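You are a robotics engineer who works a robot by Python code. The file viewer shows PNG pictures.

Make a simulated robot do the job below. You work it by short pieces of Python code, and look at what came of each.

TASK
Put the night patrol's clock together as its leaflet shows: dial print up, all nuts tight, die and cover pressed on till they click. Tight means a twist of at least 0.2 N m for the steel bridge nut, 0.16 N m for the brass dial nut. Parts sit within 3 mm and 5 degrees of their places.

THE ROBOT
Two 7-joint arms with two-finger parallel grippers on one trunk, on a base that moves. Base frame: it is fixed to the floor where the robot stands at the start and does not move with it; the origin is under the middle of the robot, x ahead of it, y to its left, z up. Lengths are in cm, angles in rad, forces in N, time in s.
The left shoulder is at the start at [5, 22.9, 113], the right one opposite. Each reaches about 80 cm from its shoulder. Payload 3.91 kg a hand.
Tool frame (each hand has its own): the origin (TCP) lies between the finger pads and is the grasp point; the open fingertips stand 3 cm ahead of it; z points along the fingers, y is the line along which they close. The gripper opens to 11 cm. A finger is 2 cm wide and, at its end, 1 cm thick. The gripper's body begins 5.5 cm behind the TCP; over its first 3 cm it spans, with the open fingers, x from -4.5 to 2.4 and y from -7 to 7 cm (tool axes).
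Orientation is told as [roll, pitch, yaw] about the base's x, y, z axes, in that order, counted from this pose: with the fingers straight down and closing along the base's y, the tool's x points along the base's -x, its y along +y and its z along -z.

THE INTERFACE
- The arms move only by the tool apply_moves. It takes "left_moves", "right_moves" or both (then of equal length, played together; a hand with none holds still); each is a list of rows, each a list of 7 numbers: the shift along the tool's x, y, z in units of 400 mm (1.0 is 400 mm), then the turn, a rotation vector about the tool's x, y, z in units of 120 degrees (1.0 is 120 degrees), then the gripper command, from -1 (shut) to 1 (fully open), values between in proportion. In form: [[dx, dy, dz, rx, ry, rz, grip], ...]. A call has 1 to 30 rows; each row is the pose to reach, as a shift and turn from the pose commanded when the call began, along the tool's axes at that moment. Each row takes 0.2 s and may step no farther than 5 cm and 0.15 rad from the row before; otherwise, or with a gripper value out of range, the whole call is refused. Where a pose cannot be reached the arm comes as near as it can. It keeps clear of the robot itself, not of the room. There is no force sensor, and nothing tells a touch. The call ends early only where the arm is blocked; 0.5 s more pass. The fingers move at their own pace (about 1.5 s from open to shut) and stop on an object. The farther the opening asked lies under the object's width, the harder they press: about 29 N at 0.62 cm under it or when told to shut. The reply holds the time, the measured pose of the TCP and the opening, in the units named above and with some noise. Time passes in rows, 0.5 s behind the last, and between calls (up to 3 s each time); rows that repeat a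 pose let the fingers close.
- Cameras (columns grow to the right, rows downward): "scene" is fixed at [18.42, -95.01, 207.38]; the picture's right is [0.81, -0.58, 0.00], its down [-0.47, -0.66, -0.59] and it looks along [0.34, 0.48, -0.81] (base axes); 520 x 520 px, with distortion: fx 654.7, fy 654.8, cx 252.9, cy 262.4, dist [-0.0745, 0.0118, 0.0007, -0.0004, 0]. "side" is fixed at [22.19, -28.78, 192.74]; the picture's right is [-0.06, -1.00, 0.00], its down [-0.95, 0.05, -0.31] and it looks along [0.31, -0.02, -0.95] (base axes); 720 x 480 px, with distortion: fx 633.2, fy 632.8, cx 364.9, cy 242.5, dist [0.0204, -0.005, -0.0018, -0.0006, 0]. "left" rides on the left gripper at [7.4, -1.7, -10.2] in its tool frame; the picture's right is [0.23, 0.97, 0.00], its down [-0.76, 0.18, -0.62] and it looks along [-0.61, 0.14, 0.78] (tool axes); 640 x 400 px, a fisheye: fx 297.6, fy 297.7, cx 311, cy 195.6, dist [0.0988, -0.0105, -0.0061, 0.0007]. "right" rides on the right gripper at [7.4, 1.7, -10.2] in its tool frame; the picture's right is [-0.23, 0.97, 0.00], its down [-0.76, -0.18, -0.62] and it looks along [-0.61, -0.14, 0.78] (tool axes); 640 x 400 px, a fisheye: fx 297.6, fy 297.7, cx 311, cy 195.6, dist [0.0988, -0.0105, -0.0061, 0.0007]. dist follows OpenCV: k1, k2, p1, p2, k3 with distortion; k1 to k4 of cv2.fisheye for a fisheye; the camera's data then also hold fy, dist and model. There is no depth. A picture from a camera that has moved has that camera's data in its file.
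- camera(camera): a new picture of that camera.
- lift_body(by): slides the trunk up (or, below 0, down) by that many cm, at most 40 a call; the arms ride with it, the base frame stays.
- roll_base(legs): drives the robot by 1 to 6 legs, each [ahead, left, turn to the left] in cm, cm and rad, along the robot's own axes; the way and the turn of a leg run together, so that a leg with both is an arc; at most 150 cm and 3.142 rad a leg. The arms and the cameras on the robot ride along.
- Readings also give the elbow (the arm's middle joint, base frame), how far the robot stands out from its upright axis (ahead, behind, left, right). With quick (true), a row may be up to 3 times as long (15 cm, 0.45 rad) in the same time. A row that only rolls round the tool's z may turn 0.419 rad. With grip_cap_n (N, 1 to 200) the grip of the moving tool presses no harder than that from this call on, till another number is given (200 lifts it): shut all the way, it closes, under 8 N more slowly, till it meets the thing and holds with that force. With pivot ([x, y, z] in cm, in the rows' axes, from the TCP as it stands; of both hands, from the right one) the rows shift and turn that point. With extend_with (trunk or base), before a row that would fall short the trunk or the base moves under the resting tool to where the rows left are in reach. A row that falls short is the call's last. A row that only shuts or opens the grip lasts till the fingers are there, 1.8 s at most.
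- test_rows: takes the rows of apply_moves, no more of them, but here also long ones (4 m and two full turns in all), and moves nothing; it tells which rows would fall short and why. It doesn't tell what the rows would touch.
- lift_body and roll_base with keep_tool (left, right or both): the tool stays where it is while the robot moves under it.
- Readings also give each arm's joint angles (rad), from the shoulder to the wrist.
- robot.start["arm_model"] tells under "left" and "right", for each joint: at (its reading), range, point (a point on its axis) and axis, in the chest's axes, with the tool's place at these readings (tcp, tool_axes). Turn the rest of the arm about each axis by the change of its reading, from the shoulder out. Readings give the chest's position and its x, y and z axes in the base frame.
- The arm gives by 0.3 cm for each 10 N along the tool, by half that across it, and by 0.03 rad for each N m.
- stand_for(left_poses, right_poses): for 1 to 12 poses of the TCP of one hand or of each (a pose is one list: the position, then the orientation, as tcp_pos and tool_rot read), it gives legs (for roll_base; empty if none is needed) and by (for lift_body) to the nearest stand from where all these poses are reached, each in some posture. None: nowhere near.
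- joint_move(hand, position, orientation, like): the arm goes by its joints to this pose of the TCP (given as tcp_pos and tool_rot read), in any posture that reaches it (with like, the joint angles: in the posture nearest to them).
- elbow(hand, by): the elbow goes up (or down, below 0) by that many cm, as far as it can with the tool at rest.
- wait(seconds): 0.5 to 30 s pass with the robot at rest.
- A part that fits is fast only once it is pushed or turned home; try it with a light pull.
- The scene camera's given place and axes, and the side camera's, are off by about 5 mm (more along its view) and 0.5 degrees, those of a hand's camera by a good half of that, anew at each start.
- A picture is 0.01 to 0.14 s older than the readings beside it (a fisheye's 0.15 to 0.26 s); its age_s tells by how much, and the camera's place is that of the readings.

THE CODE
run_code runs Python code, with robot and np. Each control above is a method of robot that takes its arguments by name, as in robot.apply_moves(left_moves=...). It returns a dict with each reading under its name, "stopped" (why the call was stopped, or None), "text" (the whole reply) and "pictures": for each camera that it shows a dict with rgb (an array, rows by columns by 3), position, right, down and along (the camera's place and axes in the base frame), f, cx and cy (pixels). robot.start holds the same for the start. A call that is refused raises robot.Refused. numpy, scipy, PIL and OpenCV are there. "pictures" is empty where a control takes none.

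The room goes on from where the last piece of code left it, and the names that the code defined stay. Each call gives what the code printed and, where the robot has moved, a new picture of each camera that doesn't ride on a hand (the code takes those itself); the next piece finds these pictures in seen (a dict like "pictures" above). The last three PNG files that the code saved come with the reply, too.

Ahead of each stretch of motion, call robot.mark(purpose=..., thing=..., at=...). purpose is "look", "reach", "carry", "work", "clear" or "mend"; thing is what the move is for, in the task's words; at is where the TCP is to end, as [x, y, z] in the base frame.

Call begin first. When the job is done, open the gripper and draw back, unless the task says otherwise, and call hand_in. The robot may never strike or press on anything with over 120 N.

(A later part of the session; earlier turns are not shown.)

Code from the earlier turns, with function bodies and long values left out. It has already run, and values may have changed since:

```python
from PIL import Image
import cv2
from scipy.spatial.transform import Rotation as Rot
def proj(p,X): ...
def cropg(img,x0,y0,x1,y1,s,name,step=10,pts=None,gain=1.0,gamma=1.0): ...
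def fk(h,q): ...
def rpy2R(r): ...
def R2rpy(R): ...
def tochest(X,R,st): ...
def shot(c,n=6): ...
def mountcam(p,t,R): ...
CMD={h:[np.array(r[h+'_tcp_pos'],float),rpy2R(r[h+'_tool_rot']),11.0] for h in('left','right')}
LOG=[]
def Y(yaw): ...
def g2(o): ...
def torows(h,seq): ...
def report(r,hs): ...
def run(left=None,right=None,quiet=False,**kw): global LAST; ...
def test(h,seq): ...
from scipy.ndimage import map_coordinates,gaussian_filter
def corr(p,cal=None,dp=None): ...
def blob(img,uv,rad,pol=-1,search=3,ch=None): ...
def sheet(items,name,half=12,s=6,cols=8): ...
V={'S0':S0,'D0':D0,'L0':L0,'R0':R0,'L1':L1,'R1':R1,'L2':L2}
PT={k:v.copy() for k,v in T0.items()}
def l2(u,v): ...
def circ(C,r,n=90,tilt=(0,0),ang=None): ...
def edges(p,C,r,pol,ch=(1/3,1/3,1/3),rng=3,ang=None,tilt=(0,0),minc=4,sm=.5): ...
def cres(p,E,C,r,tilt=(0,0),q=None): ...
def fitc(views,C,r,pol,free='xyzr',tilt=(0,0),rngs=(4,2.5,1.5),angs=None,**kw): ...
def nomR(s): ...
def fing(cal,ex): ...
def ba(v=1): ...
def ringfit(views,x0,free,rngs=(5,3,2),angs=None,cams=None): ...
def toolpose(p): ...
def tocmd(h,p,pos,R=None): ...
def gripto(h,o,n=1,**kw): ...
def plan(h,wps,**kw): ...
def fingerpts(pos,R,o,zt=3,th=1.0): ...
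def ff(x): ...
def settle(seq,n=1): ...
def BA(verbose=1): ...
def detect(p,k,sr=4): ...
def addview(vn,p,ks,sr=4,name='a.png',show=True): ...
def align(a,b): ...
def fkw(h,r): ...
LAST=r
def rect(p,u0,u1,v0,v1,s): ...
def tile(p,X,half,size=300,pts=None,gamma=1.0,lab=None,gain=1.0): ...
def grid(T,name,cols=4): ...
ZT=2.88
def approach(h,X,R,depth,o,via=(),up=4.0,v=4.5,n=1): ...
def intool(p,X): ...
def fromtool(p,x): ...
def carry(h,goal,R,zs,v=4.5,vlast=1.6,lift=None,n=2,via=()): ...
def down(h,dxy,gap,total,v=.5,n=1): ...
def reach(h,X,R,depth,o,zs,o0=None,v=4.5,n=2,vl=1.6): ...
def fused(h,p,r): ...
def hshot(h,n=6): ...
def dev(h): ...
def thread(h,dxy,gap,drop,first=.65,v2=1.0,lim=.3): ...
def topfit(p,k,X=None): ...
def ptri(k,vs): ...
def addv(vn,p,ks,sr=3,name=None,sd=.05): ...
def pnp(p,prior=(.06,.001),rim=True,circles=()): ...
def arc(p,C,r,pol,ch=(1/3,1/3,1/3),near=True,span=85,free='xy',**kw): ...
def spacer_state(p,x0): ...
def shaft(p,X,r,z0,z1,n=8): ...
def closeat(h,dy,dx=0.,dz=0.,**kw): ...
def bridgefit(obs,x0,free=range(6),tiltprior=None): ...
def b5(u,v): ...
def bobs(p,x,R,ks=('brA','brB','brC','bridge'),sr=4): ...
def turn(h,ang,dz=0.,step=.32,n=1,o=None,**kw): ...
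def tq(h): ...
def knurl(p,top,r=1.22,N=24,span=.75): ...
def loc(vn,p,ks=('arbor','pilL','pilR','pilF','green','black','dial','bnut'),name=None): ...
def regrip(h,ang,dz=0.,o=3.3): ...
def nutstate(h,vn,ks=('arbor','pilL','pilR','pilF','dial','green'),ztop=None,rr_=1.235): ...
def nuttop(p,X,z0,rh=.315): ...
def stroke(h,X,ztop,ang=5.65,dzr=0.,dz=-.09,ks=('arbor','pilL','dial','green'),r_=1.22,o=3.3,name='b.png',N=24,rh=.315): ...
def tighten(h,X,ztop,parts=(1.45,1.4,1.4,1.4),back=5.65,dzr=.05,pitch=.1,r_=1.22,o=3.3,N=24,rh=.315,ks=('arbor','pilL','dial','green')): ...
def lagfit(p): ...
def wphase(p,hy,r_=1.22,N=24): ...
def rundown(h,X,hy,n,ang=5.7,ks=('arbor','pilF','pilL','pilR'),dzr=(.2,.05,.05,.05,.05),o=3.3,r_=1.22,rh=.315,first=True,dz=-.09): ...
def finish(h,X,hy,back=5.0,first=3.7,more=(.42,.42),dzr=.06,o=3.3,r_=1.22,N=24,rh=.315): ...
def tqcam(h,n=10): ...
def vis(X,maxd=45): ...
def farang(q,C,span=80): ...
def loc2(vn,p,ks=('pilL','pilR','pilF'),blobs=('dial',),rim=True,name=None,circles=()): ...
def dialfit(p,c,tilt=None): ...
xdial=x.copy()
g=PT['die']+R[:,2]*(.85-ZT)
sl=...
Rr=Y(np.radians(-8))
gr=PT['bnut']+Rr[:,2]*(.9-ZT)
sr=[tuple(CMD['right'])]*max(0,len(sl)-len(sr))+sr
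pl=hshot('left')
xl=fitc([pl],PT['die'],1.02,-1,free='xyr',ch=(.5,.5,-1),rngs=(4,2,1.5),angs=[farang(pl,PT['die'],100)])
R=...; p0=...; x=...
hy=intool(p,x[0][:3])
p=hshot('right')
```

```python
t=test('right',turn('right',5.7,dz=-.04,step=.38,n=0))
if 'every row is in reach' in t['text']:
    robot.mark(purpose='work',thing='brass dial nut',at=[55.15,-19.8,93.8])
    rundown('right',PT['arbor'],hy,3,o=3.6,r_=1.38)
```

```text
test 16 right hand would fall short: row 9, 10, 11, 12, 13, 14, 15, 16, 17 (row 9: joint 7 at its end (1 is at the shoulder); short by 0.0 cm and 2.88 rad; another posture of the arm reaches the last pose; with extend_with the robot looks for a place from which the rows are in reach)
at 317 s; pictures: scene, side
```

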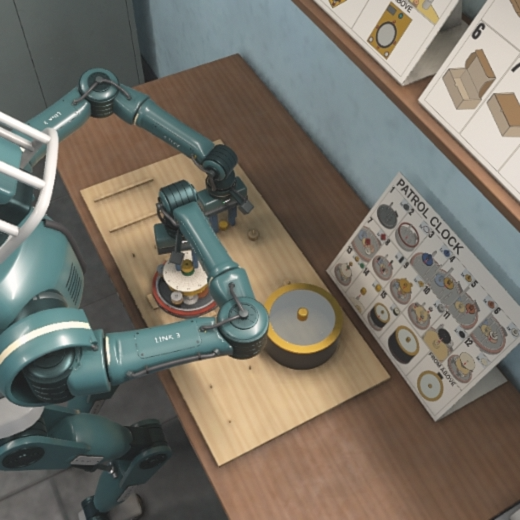

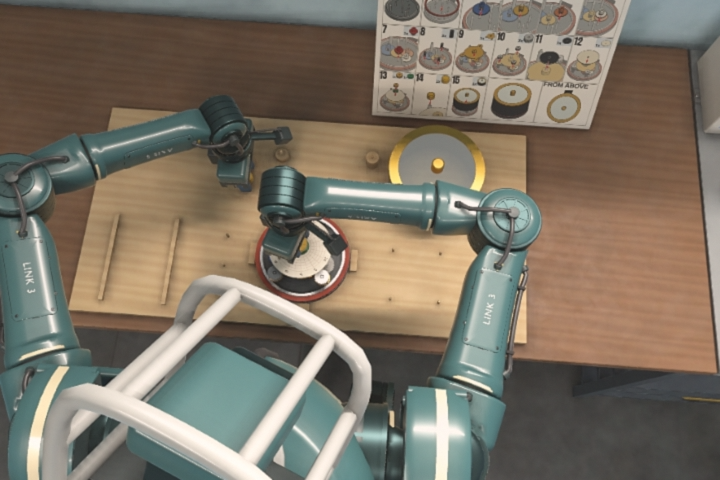

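```python
t=robot.test_rows(right_moves=[[0,0,0,0,0,a/(2*np.pi/3),-1] for a in np.linspace(.38,5.7,15)]);print(t['text'])
if 'every row is in reach' in t['text']:
    robot.mark(purpose='work',thing='brass dial nut',at=[55.15,-19.8,93.8])
    rundown('right',PT['arbor'],hy,3,o=3.6,r_=1.38)
```

```text
every row is in reach
0 z 94.17 dev [-0.015 -0.008  0.222] tq 0.0035 -0.0026 open 2.59 q7 2.861 t 320.8
1 z 94.14 dev [-0.016  0.003  0.074] tq 0.0045 -0.0027 open 2.59 q7 2.861 t 328.8
2 z 94.09 dev [-0.059 -0.046  0.073] tq 0.0025 -0.0016 open 2.6 q7 2.864 t 336.8
at 337 s; pictures: scene, side, b.png
```

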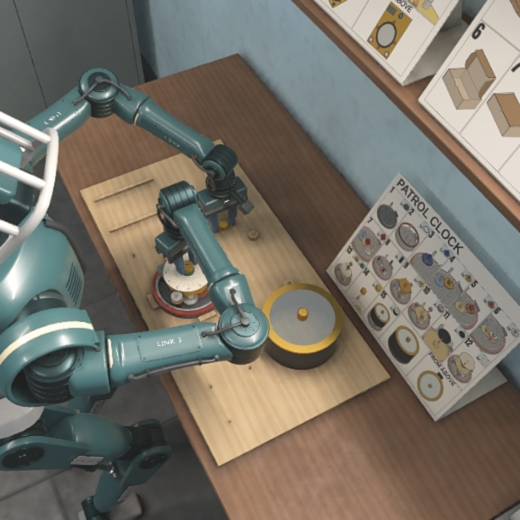

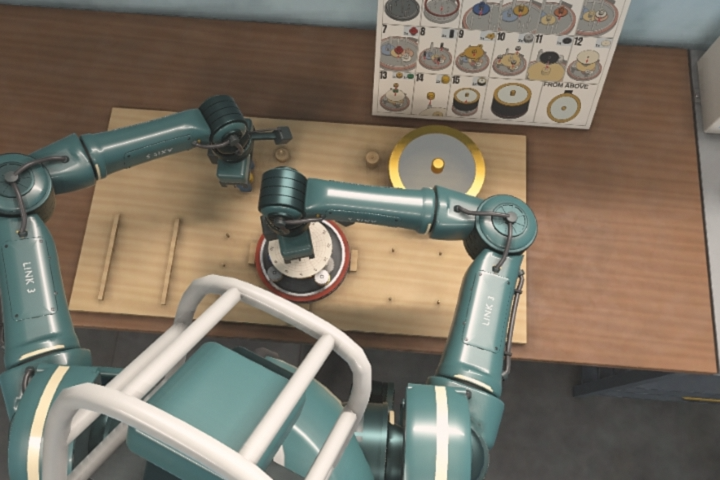

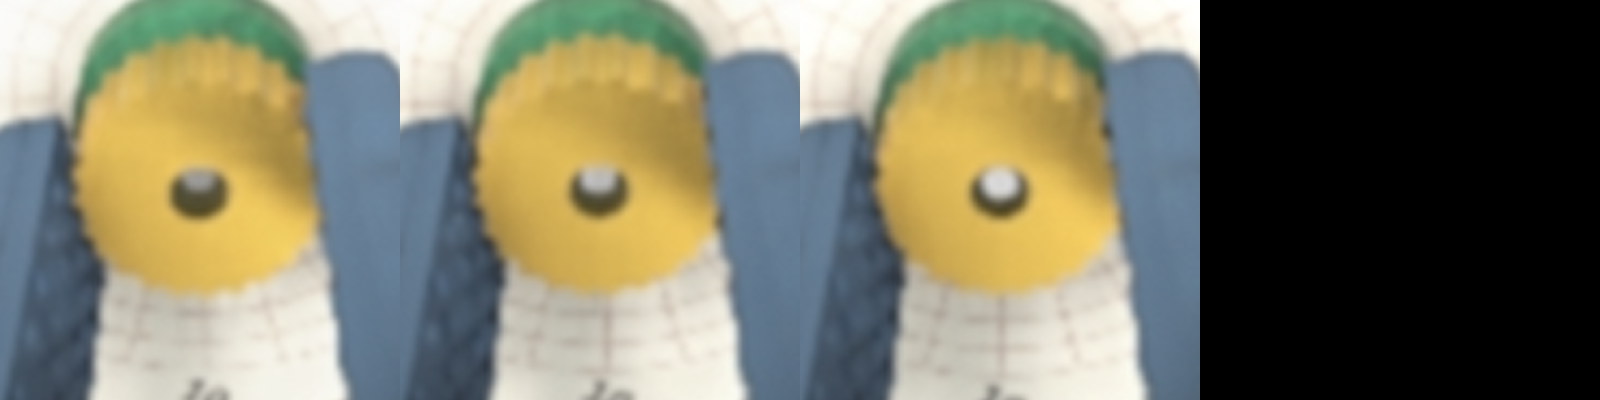

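```python
rundown('right',PT['arbor'],hy,1,o=3.6,r_=1.38,first=False,dzr=(.04,))
p=hshot('right');print(knurl(p,hy,1.38,24),knurl(p,hy,1.38,26),knurl(p,hy,1.38,28),knurl(p,hy,1.38,30))
```

```text
0 z 93.97 dev [-0.064 -0.017 -0.002] tq 0.0025 -0.0007 open 2.62 q7 2.857 t 344.8
(-2.75, 0.0124) (-1.92, 0.0117) (-1.09, 0.0073) (-0.34, 0.0027)
at 345 s; pictures: scene, side, b.png
```

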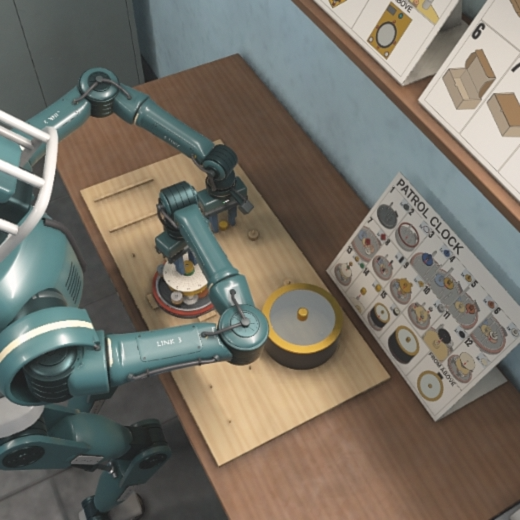

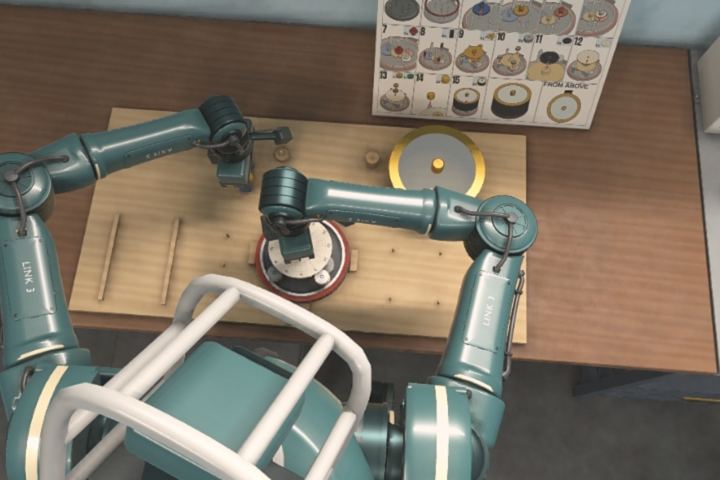

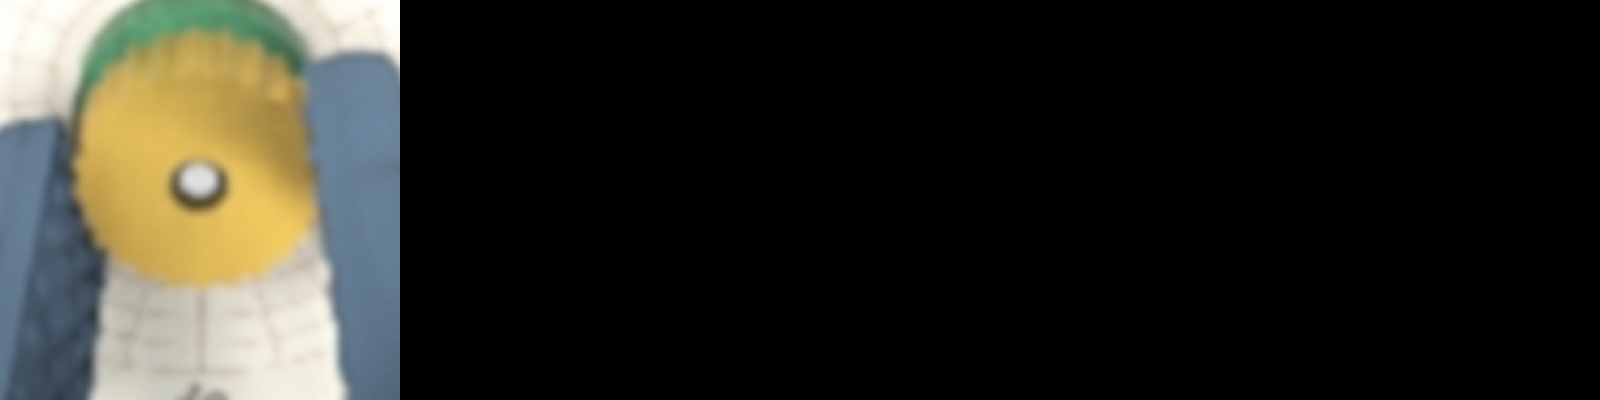

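```python
robot.mark(purpose='work',thing='brass dial nut',at=[55.15,-19.8,93.95])
p=finish('right',PT['arbor'],hy,back=5.6,first=3.0,more=(.5,.42,.42,.42,.42,.42),dzr=.02,o=3.6,r_=1.38,N=25)
```

```text
start 0.0035 (np.float64(11.9), np.float64(71.3), (-3.24, 0.017), np.float64(2.6)) 2.59 [-0.043  0.057 -0.043]
turned 3.0 tq -0.0035 (np.float64(-2.3), np.float64(-115.2), (6.11, 0.0028), np.float64(8.3)) open 2.58 [-0.014 -0.051 -0.038] q7 0.267
turned 0.5 tq -0.0035 (np.float64(-1.5), np.float64(-142.9), (0.08, 0.0091), np.float64(1.0)) open 2.58 [-0.058 -0.069 -0.037] q7 0.766
turned 0.42 tq 0.0015 (np.float64(-1.4), np.float64(-166.6), (-5.15, 0.0053), np.float64(11.3)) open 2.58 [-0.037 -0.083 -0.04 ] q7 1.176
turned 0.42 tq 0.0024 (np.float64(-2.7), np.float64(168.0), (6.1, 0.0119), np.float64(3.5)) open 2.58 [-0.075 -0.013 -0.068] q7 1.595
turned 0.42 tq -0.0006 (np.float64(3.0), np.float64(149.4), (-4.15, 0.0197), np.float64(9.5)) open 2.58 [-0.071  0.036 -0.088] q7 2.021
turned 0.42 tq -0.0017 (np.float64(-2.2), np.float64(120.1), (-0.82, 0.0121), np.float64(5.7)) open 2.58 [-0.076  0.071 -0.095] q7 2.44
turned 0.42 tq 0.0023 (np.float64(11.4), np.float64(109.9), (-0.37, 0.021), np.float64(9.5)) open 2.58 [-0.015  0.121 -0.042] q7 2.854
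at 359 s; pictures: scene, side, b.png
```

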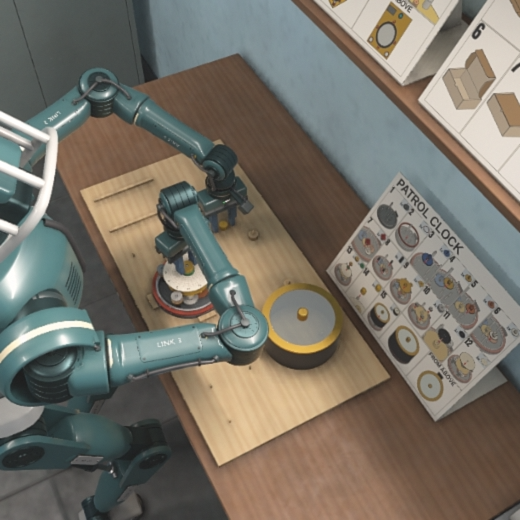

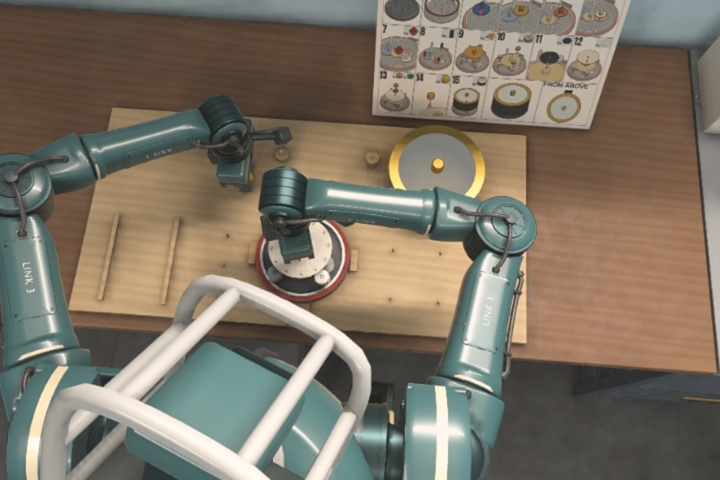

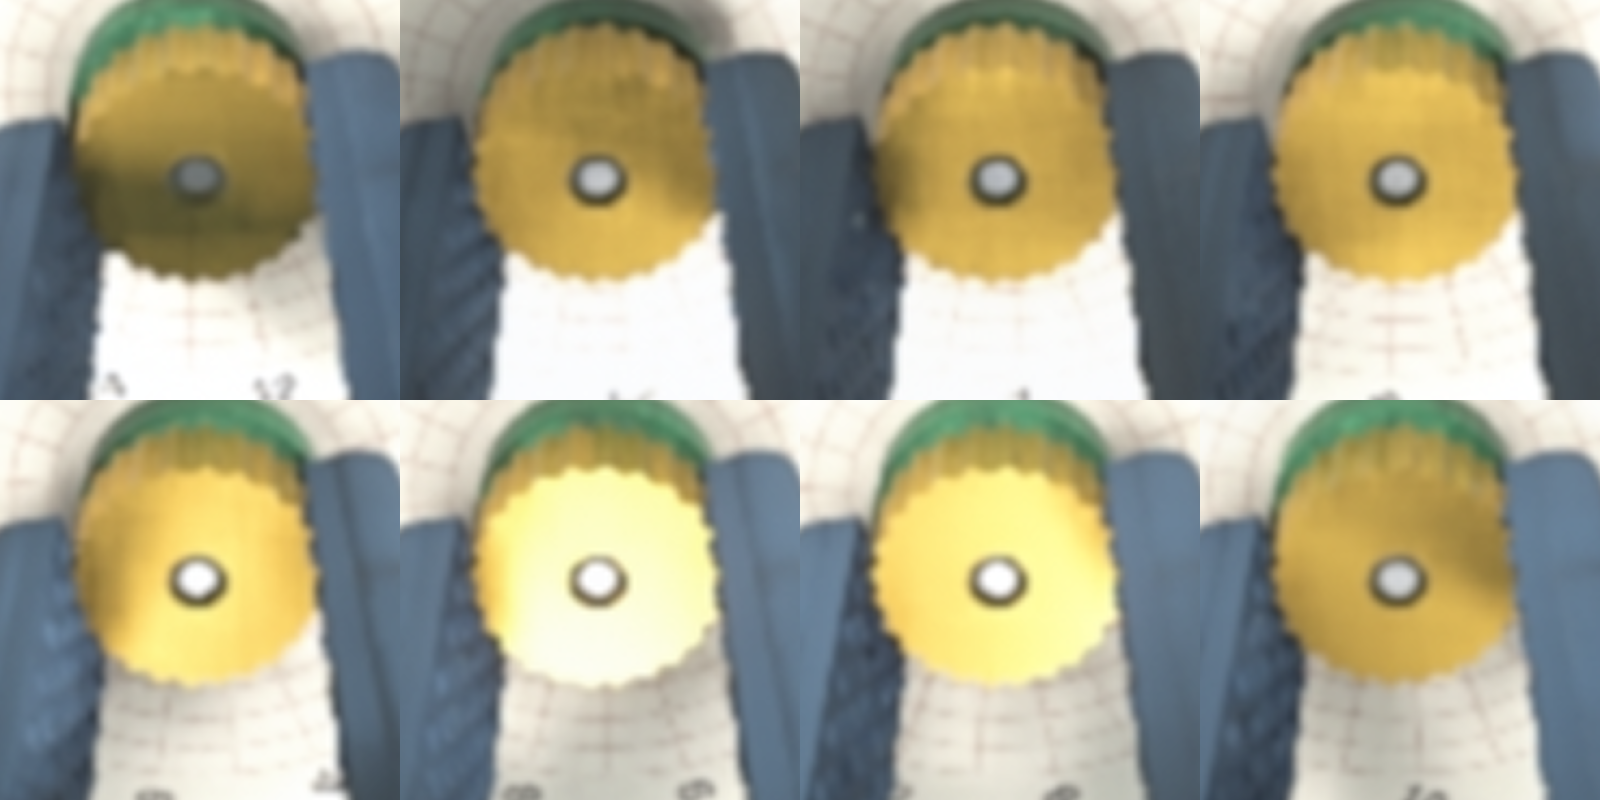

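```python
B=np.array(Image.open('b.png')).astype(float);rows=[]
for i in range(8):
    t=B[(i//4)*400:(i//4+1)*400,(i%4)*400:(i%4+1)*400]
    a=np.radians(np.arange(0,360,.5));r_=np.linspace(.8,1.2,40)
    u=198+np.outer(r_,np.cos(a))*121;v=181+np.outer(r_,np.sin(a))*103
    rows.append(np.stack([map_coordinates(t[...,c],[v,u],order=1) for c in range(3)],-1))
Image.fromarray(cv2.resize(np.vstack(rows).astype(np.uint8),None,fx=2,fy=2)).save('a.png')
p=hshot('right');loc2('R44',p,ks=('pilR',),blobs=())
xn=fitc([p],np.r_[PT['arbor'][:2],91.75],.32,1,free='xyr',rngs=(2,1.5),minc=1);xp=fitc([p],PT['arbor'],.21,-1,free='xyr',rngs=(2,1.5),minc=1,sm=0);print(xn[:3],xp[:3])
xz=fitc([p],np.r_[xp[0][:2],91.75],.32,1,free='zr',rngs=(2,1.5),minc=1);print('nut top z',xz[:3])
for h_,P_,R_,r_ in LOG[-16:]:
    print(h_,r_['time_s'],Rot.from_matrix(rpy2R(r_[h_+'_tool_rot'])@R_.T).as_rotvec()[2].round(4),Rot.from_matrix(fkw(h_,r_)[1]@R_.T).as_rotvec()[2].round(4),r_[h_+'_opening'],r_[h_+'_joint angles'][6],P_[2].round(2))
grid([tile(p,PT['arbor'],2.6,700)],'c.png',1)
```

```text
pnp dp [ 0.022 -0.055 -0.013] [-0.358 -0.154 -0.054] rms 0.0 [] [(32, np.float64(0.32)), (30, np.float64(0.21))]
pilR [0.66 0.97] 0.08 0.201
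pnp dp [ 0.032 -0.078 -0.048] [-0.206 -0.009  0.399] rms 0.4 [] [(32, np.float64(0.27)), (30, np.float64(0.41))]
(array([ 55.158, -19.948,  91.75 ,   0.333,   0.   ,   0.   ]), np.float64(0.08), [90]) (array([ 55.16 , -19.883,  91.621,   0.207,   0.   ,   0.   ]), np.float64(0.02), [90])
nut top z (array([ 55.16 , -19.883,  91.641,   0.336,   0.   ,   0.   ]), np.float64(0.1), [90])
right 317.2 0.0035 0.002 2.59 -2.838 93.99
right 320.8 -0.0026 -0.0026 2.59 2.861 93.95
right 325.2 0.0045 0.0035 2.59 -2.841 94.15
right 328.8 -0.0027 -0.0014 2.59 2.861 94.06
right 333.2 0.0025 0.0035 2.6 -2.84 94.11
right 336.8 -0.0016 -0.0022 2.6 2.864 94.02
right 341.2 0.0025 0.0038 2.61 -2.843 94.06
right 344.8 -0.0007 0.001 2.62 2.857 93.97
right 349.2 0.0035 0.0039 2.59 -2.742 93.99
right 351.7 -0.0035 -0.004 2.58 0.267 93.95
right 353.1 -0.0035 -0.0039 2.58 0.766 93.95
right 354.2 0.0015 0.0031 2.58 1.176 93.95
right 355.3 0.0024 0.0047 2.58 1.595 93.95
right 356.5 -0.0006 -0.001 2.58 2.021 93.95
right 357.6 -0.0017 0.0 2.58 2.44 93.95
right 358.7 0.0023 0.0032 2.58 2.854 93.95
at 359 s; pictures: a.png, c.png
```

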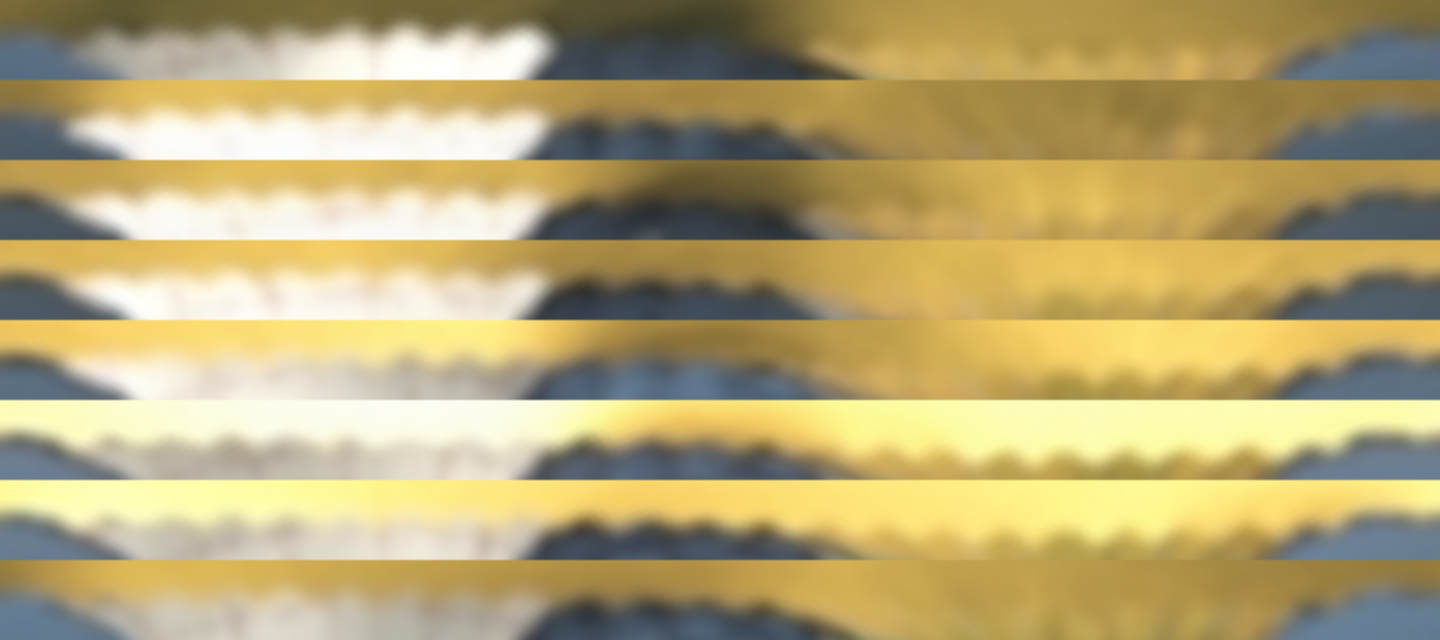

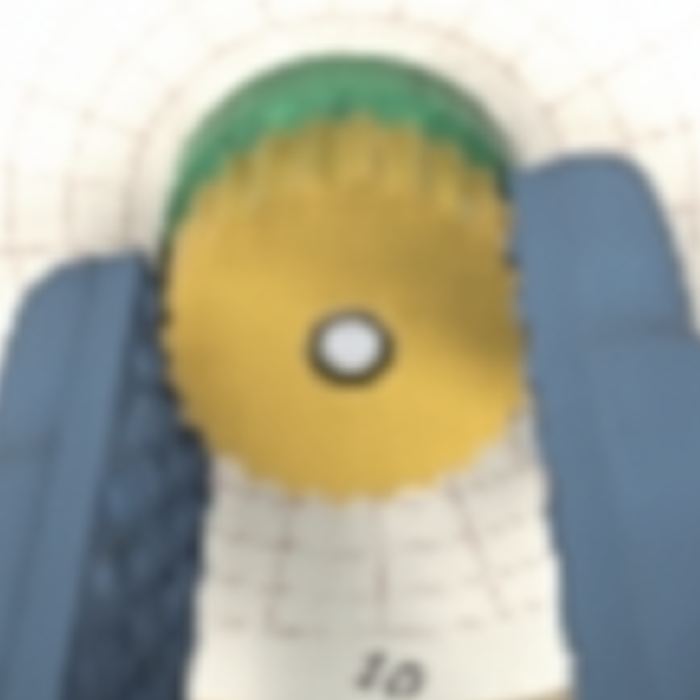

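```python
def finish2(h,hy,back,steps,dzr=0.,o=3.6,dz=-.015,lim=.0085):
    global FP
    run(**{h:regrip(h,back,dzr,o)},quiet=True);p=hshot(h);FP=[p];print('start',tq(h),LAST[h+'_opening'],dev(h))
    for a in steps:
        run(**{h:turn(h,a,dz=dz*a,step=.3,n=1)},quiet=True);p=hshot(h);FP.append(p);t2=Rot.from_matrix(fkw(h,LAST)[1]@CMD[h][1].T).as_rotvec()[2].round(4)
        print('turned',a,'tq',tq(h),t2,'open',LAST[h+'_opening'],dev(h),'q7',LAST[h+'_joint angles'][6])
        if (tq(h)+t2)/2>lim: break
    return FP
def unroll(ps,c,r0,name):
    rows=[]
    for q in ps:
        a=np.radians(np.arange(0,360,.5));rr_=np.linspace(r0-.25,r0+.25,36)
        X=np.stack([c[0]+np.outer(rr_,np.cos(a)),c[1]+np.outer(rr_,np.sin(a)),np.full((36,720),c[2])],-1).reshape(-1,3)
        uv=proj(corr(q),fromtool(q,X));rows.append(np.stack([map_coordinates(q['rgb'][...,k].astype(float),[uv[:,1],uv[:,0]],order=3) for k in range(3)],-1).reshape(36,720,3))
    Image.fromarray(cv2.resize(np.clip(np.vstack(rows),0,255).astype(np.uint8),None,fx=2,fy=2)).save(name)
hy=intool(p,np.r_[xp[0][:2],91.66]);print(hy)
robot.mark(purpose='work',thing='brass dial nut',at=[55.15,-19.8,93.85])
FP=finish2('right',hy,5.6,(1.1,.9,.9,.9,.9,.9))
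unroll(FP,hy,1.38,'a.png');grid([tile(q,fromtool(q,hy),2.4,400) for q in FP],'b.png',4)
```

```text
[0.105 0.005 2.227]
start 0.0045 2.61 [-0.009  0.011 -0.091]
turned 1.1 tq 0.0005 -0.0006 open 2.61 [-0.     0.032 -0.088] q7 -1.635
turned 0.9 tq 0.0055 0.0072 open 2.71 [ 0.075 -0.006 -0.127] q7 -0.747
turned 0.9 tq -0.0055 -0.004 open 2.64 [ 0.02   0.051 -0.087] q7 0.168
turned 0.9 tq 0.0105 0.0084 open 2.68 [ 0.013 -0.072 -0.059] q7 1.052
at 368 s; pictures: scene, side, a.png, b.png
```

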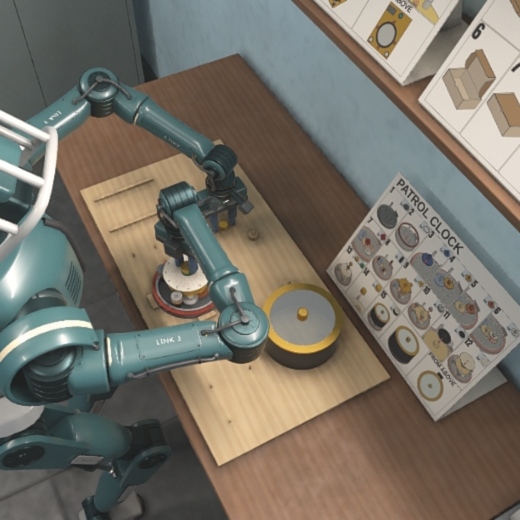

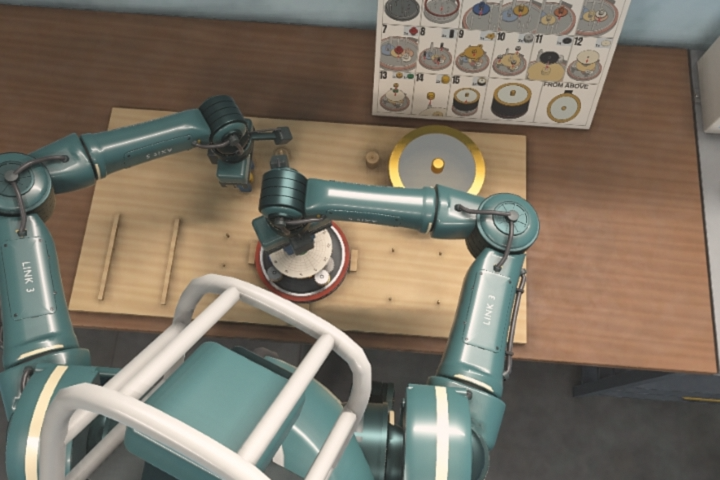

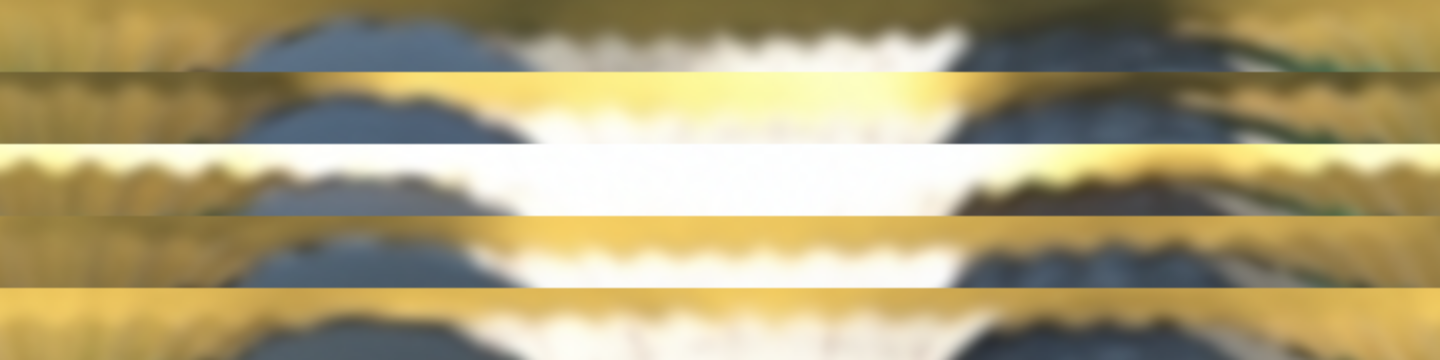

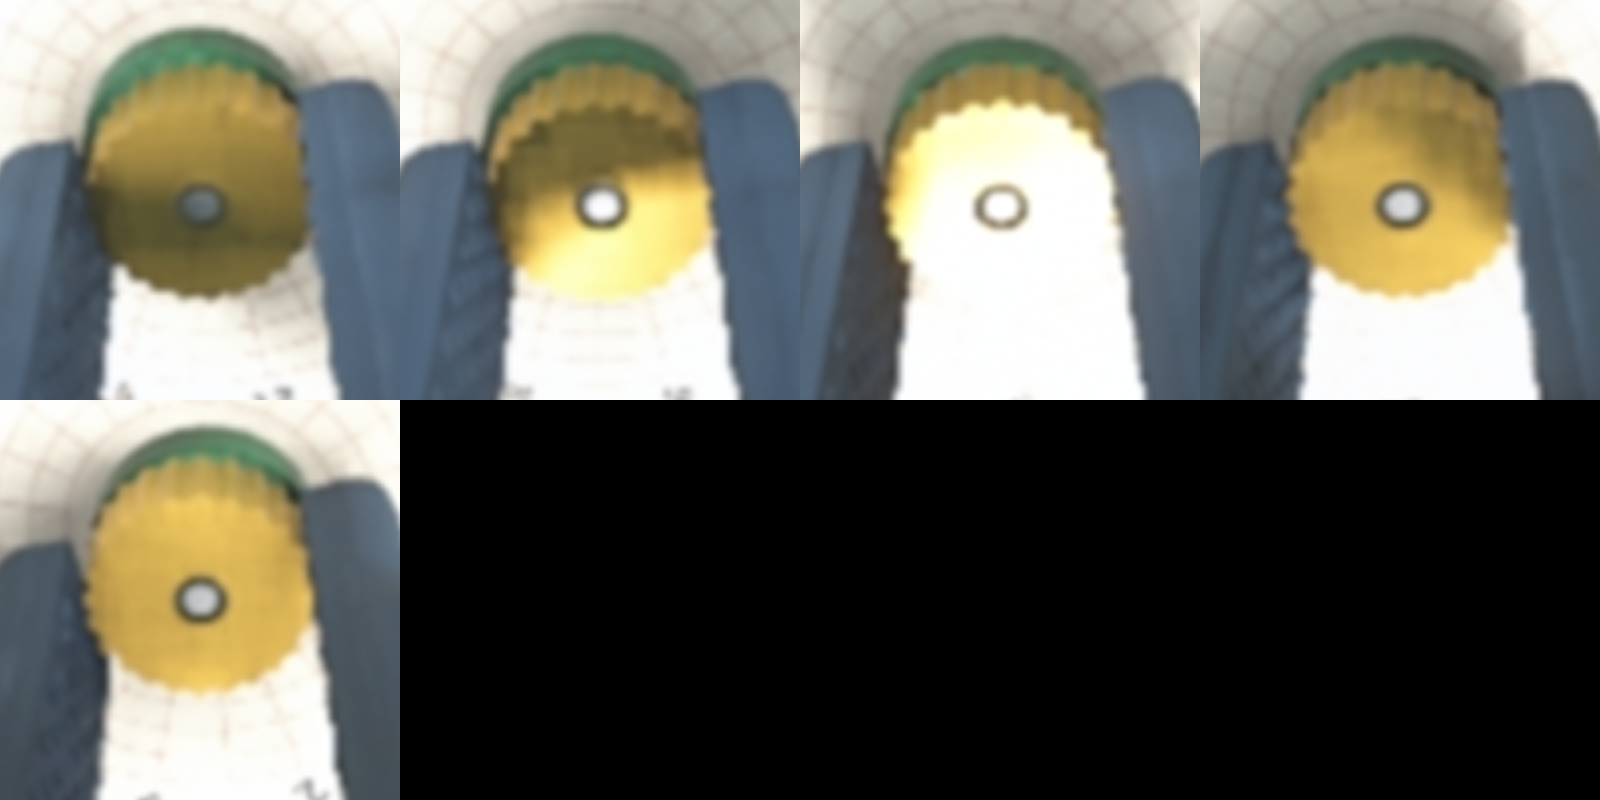

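```python
for i,q in enumerate(FP): V['RF%d'%i]=q
Xc=np.array([67.72,-44.24,91.1]);cand=[]
for k,q in V.items():
    if k.startswith('tmp') or q['cam'] not in('left','right'): continue
    c=corr(q);uv=proj(c,np.r_[circ(Xc,8.45,24),circ([67.72,-44.24,83.3],8.45,24)])
    m=(uv[:,0]>3)&(uv[:,0]<637)&(uv[:,1]>3)&(uv[:,1]<215+.12*abs(uv[:,0]-(540 if q['cam']=='right' else 90)))&(np.linalg.norm(uv-[311,196],axis=1)<365)
    if m.sum()>22: cand.append((-int(m.sum()),round(np.linalg.norm(Xc-c['position']),1),k))
cand.sort();print(cand)
grid([tile(V[k],Xc-[0,0,3],13,380,lab=k,pts=np.r_[circ(Xc,8.45,36),circ([67.72,-44.24,83.25],8.45,36),circ([67.72,-44.24,92.86],1.1,10)]) for _,_,k in cand[:12]],'a.png',4)
```

```text
[(-48, np.float64(45.9), 'L1'), (-48, np.float64(48.0), 'R1'), (-40, np.float64(66.7), 'L0'), (-39, np.float64(24.2), 'R40'), (-39, np.float64(34.7), 'R2')]
at 368 s; pictures: a.png
```

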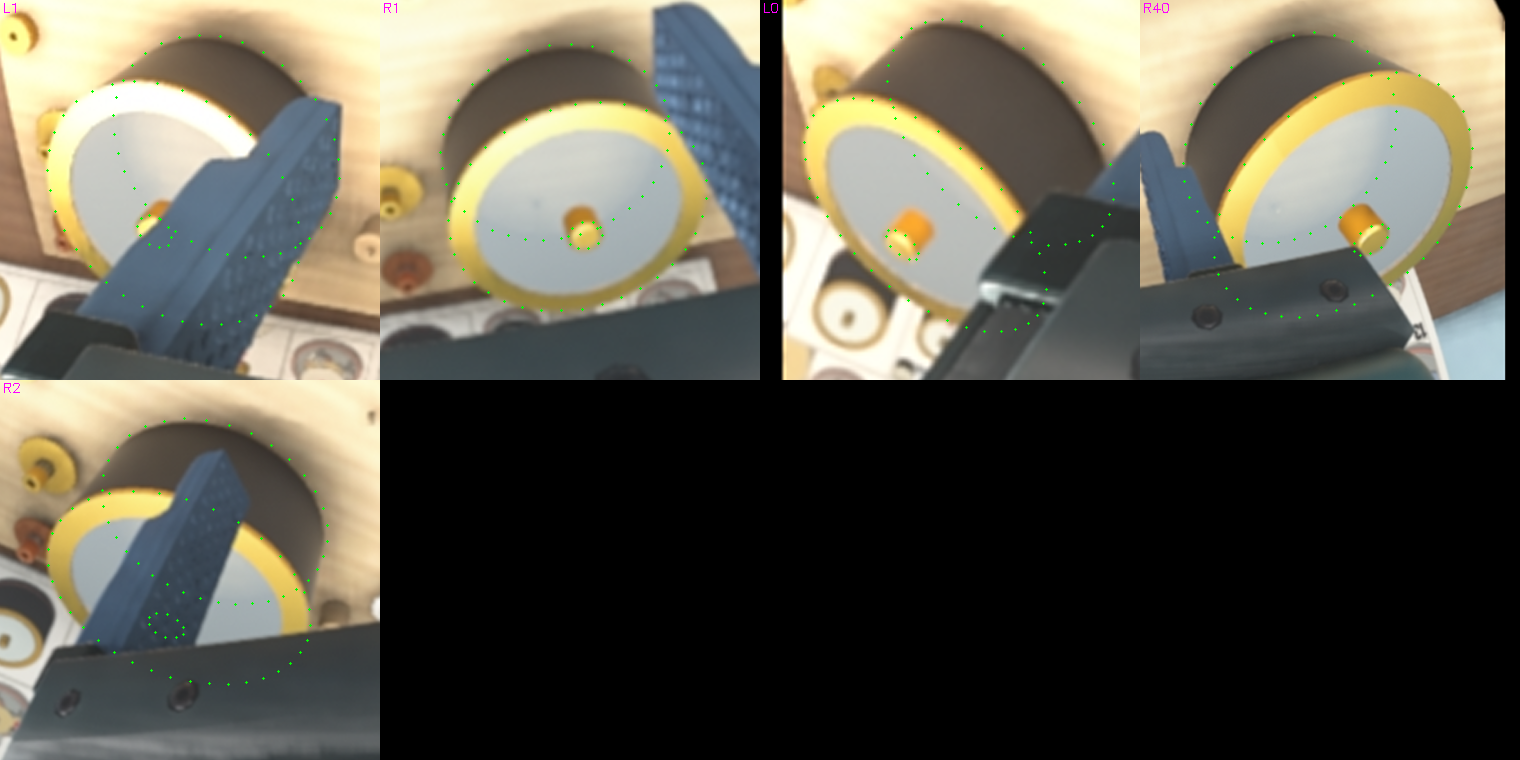

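```python
Kn=np.array([67.72,-44.24,92.86])
s=shot('side');s2=shot('scene')
views=[V['R40'],V['R1'],V['L0'],V['L1']]
xo,e,n,E=fitc(views,Xc,8.45,0,free='xyzr',ch=(.5,.5,-1),rngs=(3,2,1.5),minc=8);print('outer',xo,e,n)
xi,e,n,E=fitc(views,Xc,6.7,1,free='xyzr',ch=(.5,.5,-1),rngs=(4,2,1.5),minc=8);print('inner',xi,e,n)
xw,e,n,E=fitc(views,np.r_[Xc[:2],83.25],8.4,1,free='xyr',angs=[farang(q,Xc,70)+180 for q in views],rngs=(3,2,1.5),minc=8);print('foot',xw,e,n)
P_=np.r_[circ(Kn,1.1,16),circ(Kn-[0,0,1.76],1.1,16)]
grid([tile(q,Kn-[0,0,.8],3,500,pts=P_) for q in (V['R40'],V['R1'],V['L0'],s,s2)]+[tile(V['R40'],Xc+[-8,0,-1],5,500)],'a.png',3)
```

```text
outer [ 67.681 -44.318  91.175   8.374   0.      0.   ] 0.2 [34, 64, 40, 49]
inner [ 67.729 -44.264  91.126   6.806   0.      0.   ] 0.2 [64, 90, 67, 23]
foot [ 67.753 -44.293  83.25    8.286   0.      0.   ] 0.21 [27, 35, 29, 28]
at 368 s; pictures: a.png
```

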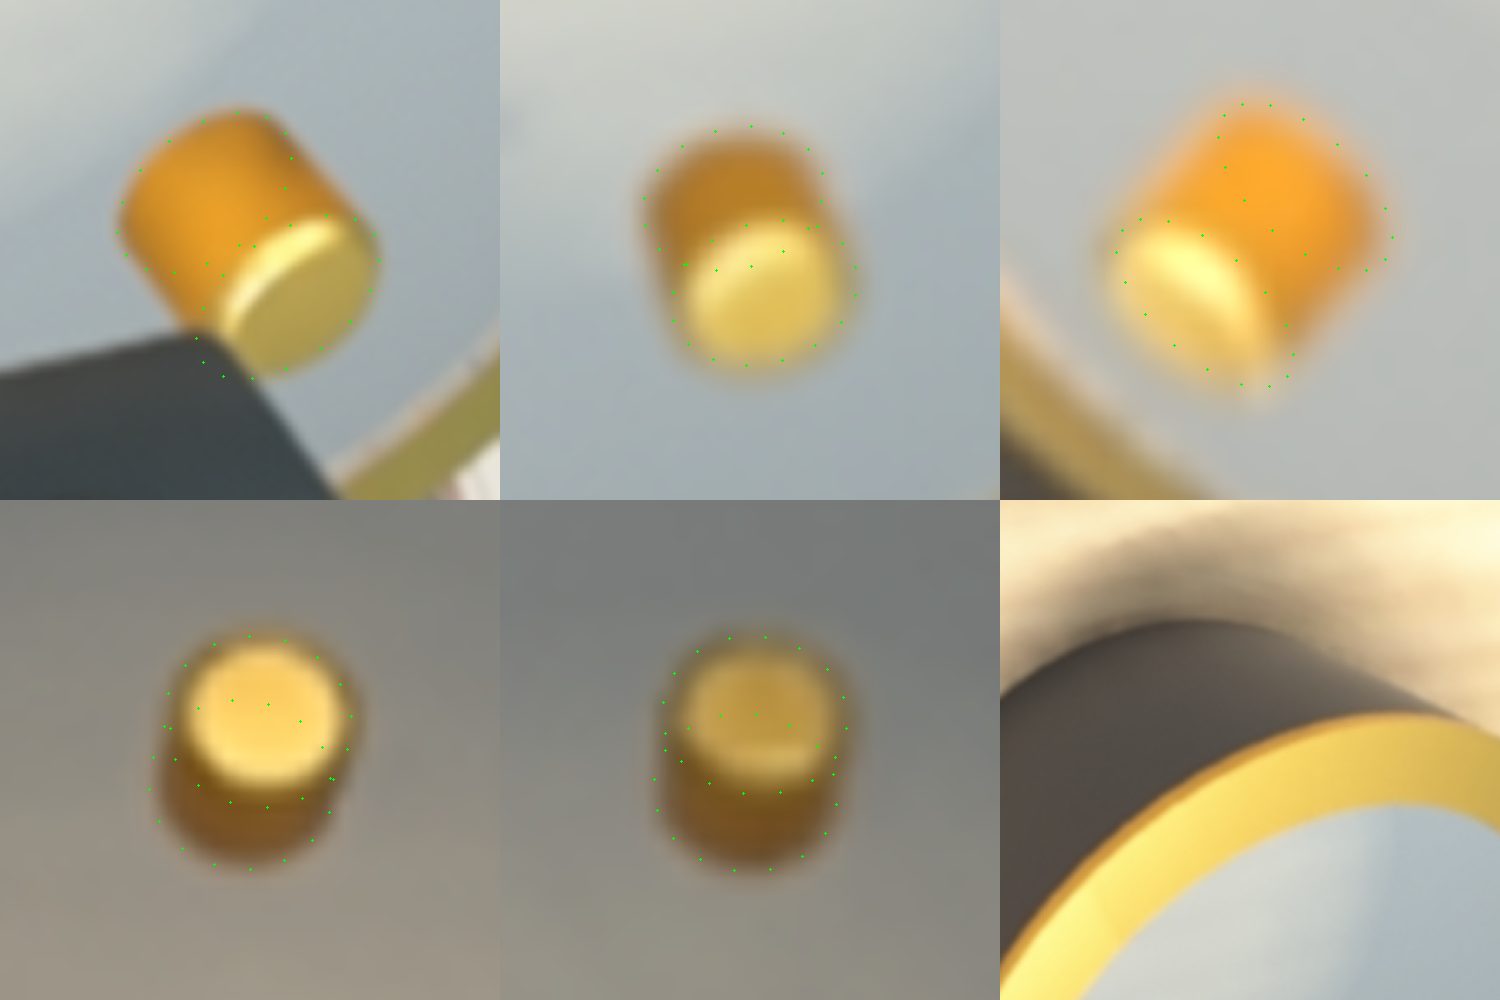

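```python
PT['knob']=np.array([67.72,-44.27,93.0]);print(np.degrees(R2rpy(CMD['right'][1])))
robot.mark(purpose='clear',thing='brass dial nut',at=[55.2,-19.8,97.4])
gripto('right',4.0,quiet=True)
Rk=Y(R2rpy(CMD['right'][1])[2]);gk=PT['knob']+Rk[:,2]*(1.6-ZT);p0=CMD['right'][0]
sr=settle(plan('right',[(np.r_[p0[:2],97.6],None,None,2.5),(np.r_[gk[:2],97.9],Rk,None,4.2),(gk,None,None,1.3)],blend=1.6),2)
print([ (s_[0].round(1).tolist(),s_[2]) for s_ in sr]);test('right',sr)
robot.mark(purpose='reach',thing='cover (right hand), die (left hand)',at=gk.round(1).tolist())
run(right=sr)
pk=hshot('right');V['R45']=pk
pl=hshot('left');xl=fitc([pl],PT['die'],1.04,-1,free='xyr',ch=(.5,.5,-1),rngs=(4,2,1.5),angs=[farang(pl,PT['die'],100)]);print('die',intool(pl,xl[0][:3]),xl[0],xl[1:3])
Image.fromarray(cv2.resize(pk['rgb'],None,fx=2,fy=2,interpolation=cv2.INTER_CUBIC)).save('b.png')
```

```text
[   0.       0.    -158.454]
[([55.1, -19.8, 94.6], 4.0), ([55.2, -19.9, 96.7], 4.0), ([56.3, -22.0, 97.6], 4.0), ([58.0, -25.4, 97.7], 4.0), ([59.9, -29.0, 97.7], 4.0), ([61.7, -32.5, 97.8], 4.0), ([63.5, -36.1, 97.8], 4.0), ([65.3, -39.6, 97.8], 4.0), ([66.8, -42.5, 97.9], 4.0), ([67.6, -44.0, 97.4], 4.0), ([67.7, -44.3, 96.2], 4.0), ([67.7, -44.3, 95.0], 4.0), ([67.7, -44.3, 94.3], 4.0), ([67.7, -44.3, 94.3], 4.0), ([67.7, -44.3, 94.3], 4.0)]
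test 15 every row is in reach
rows 15
right t=371.9 tcp=[ 67.79 -44.36  94.41] rot=[0.0, -0.001, -2.764] d=[ 0.07 -0.09  0.13] dR=[-0.     0.001  0.002] open=4.07 q=[1.466, 0.705, -1.407, 1.471, -1.66, 1.658, 0.241] chest=[18.48, -14.79, 113.07]
die [-0.042 -0.007  1.99 ] [71.164 -9.903 84.44   1.035  0.     0.   ] (np.float64(0.1), [51])
at 372 s; pictures: scene, side, b.png
```

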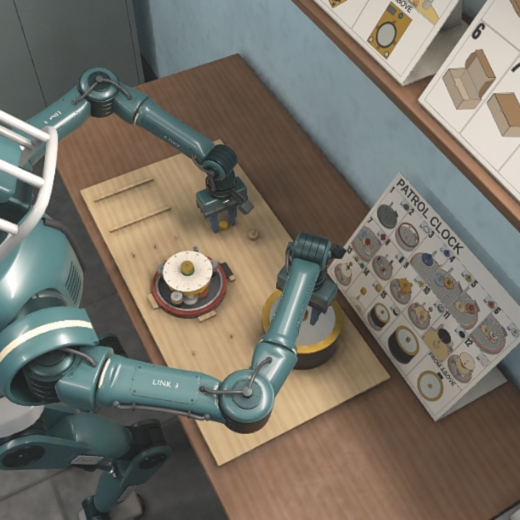

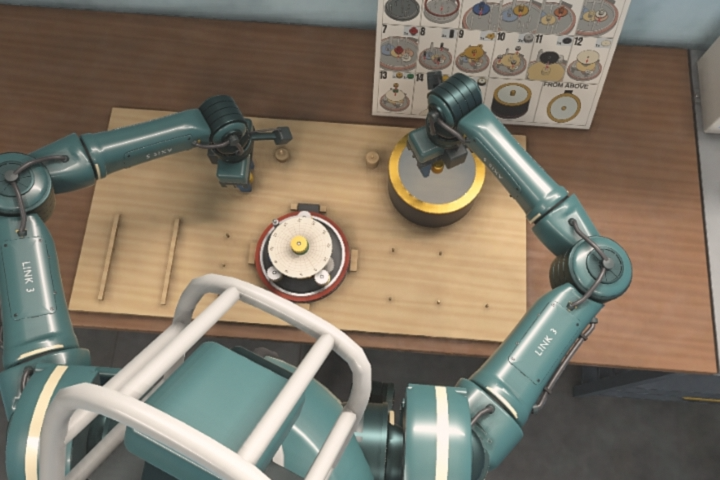

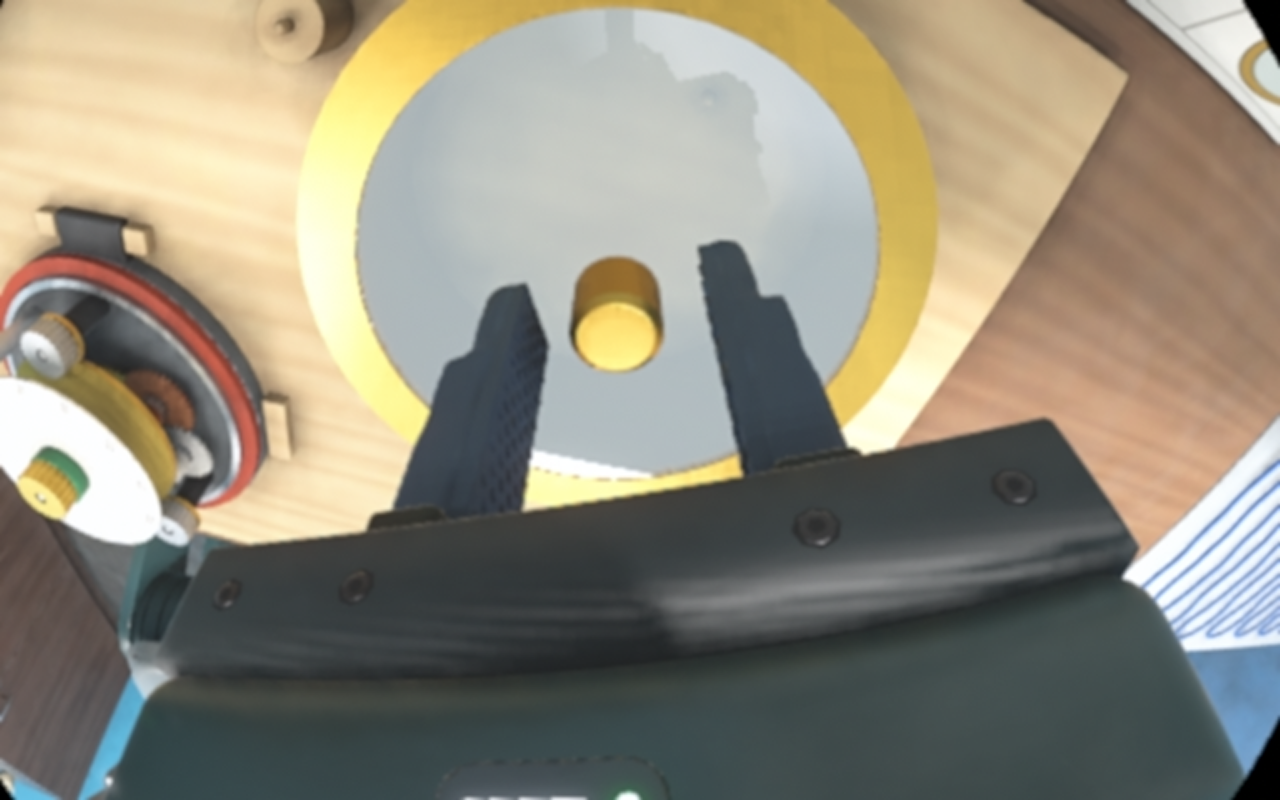

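```python
cropg(pk['rgb'],0,110,160,290,5,'a.png',step=1000)
robot.mark(purpose='reach',thing='die',at=[71.1,-9.9,86.5])
gripto('left',0.,n=2)
def diefit(p,c):
    a=fitc([p],fromtool(p,c),1.04,-1,free='xyr',ch=(.5,.5,-1),rngs=(3,2,1.5),angs=[farang(p,fromtool(p,c),55)])
    b=fitc([p],fromtool(p,c),1.03,-1,free='xy',ch=(.5,.5,0),rngs=(3,2,1.5),angs=[farang(p,fromtool(p,c),60)+180])
    a2=fitc([p],fromtool(p,c),1.04,-1,free='xy',ch=(.5,.5,-1),rngs=(3,2,1.5),angs=[farang(p,fromtool(p,c),55)])
    print('die far',intool(p,a[0][:3]),a[0][3],a[1:3],'far r fixed',intool(p,a2[0][:3]),'near',intool(p,b[0][:3]),b[1:3]);return (intool(p,a2[0][:3])+intool(p,b[0][:3]))/2
p=hshot('left');hy=diefit(p,[-.05,.015,2.04]);print(hy)
if 1.7<LAST['left_opening']<2.2 and np.hypot(*hy[:2])<.2:
    DH=1.2;R=Y(np.radians(83));goal=np.r_[PT['post'][:2],PT['post'][2]+.45+DH]-R@hy;p0=CMD['left'][0]
    seq=settle(plan('left',[(np.r_[p0[:2],90.5],None,None,2.5),(np.r_[66.5,-12.3,96.0],R,None,3.8),(np.r_[goal[:2],96.2],R,None,3.2),(goal,R,None,1.3)],blend=2.0),2)
    print(goal,[s_[0].round(1).tolist() for s_ in seq]);test('left',seq)
    robot.mark(purpose='carry',thing='die',at=goal.round(1).tolist())
    run(left=seq);p=hshot('left')
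    loc2('L47',p,ks=('pilF','pilR','arbor'),blobs=())
    hy2=diefit(p,hy);print(PT['post']-fromtool(p,hy2),dev('left'))
    Image.fromarray(cv2.resize(p['rgb'],None,fx=2,fy=2,interpolation=cv2.INTER_CUBIC)).save('b.png')
```

```text
rows 2
left t=372.9 tcp=[71.15 -9.89 86.39] rot=[-0.001, 0.001, 1.45] d=[ 0.005  0.055 -0.08 ] dR=[-0.001 -0.001  0.001] open=2.0 q=[1.662, 0.442, -1.957, 1.45, -1.442, 1.236, -0.579] chest=[18.49, -14.79, 113.07]
die far [-0.173  0.019  2.04 ] 0.9527528467657509 (np.float64(0.1), [28]) far r fixed [-0.078  0.021  2.04 ] near [-0.081  0.003  2.04 ] (np.float64(0.18), [31])
[-0.08   0.012  2.04 ]
[ 59.862 -15.853  94.265] [[71.1, -9.9, 87.2], [71.1, -10.0, 89.4], [70.0, -10.5, 91.8], [67.7, -11.7, 94.5], [65.1, -13.0, 96.0], [62.4, -14.5, 96.1], [60.3, -15.6, 96.1], [59.9, -15.9, 95.0], [59.9, -15.9, 94.3], [59.9, -15.9, 94.3], [59.9, -15.9, 94.3]]
test 11 every row is in reach
rows 11
left t=375.2 tcp=[ 59.77 -15.89  94.33] rot=[-0.001, 0.001, 1.45] d=[-0.092 -0.037  0.065] dR=[-0.001 -0.001  0.001] open=2.0 q=[1.854, 0.386, -1.887, 1.831, -1.365, 1.307, -0.178] chest=[18.39, -14.78, 113.11]
pnp dp [ 0.025 -0.031  0.007] [-0.155 -0.121  0.029] rms 0.0 [] [(18, np.float64(0.41)), (11, np.float64(0.53))]
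pilF [0.25 0.61] 0.01 0.206
pilR [-0.14  0.92] 0.05 0.198
arbor [-0.35  0.45] 0.1 0.209
pnp dp [ 0.034 -0.063  0.034] [-0.27  -0.339  0.391] rms 0.16 [] [(18, np.float64(0.29)), (12, np.float64(0.51))]
die far [-0.173  0.047  2.04 ] 0.9407250881071209 (np.float64(0.12), [28]) far r fixed [-0.068  0.016  2.04 ] near [-0.083  0.007  2.04 ] (np.float64(0.2), [26])
[ 0.092  0.094 -1.764] [-0.168 -0.042  0.103]
at 375 s; pictures: scene, side, a.png, b.png
```

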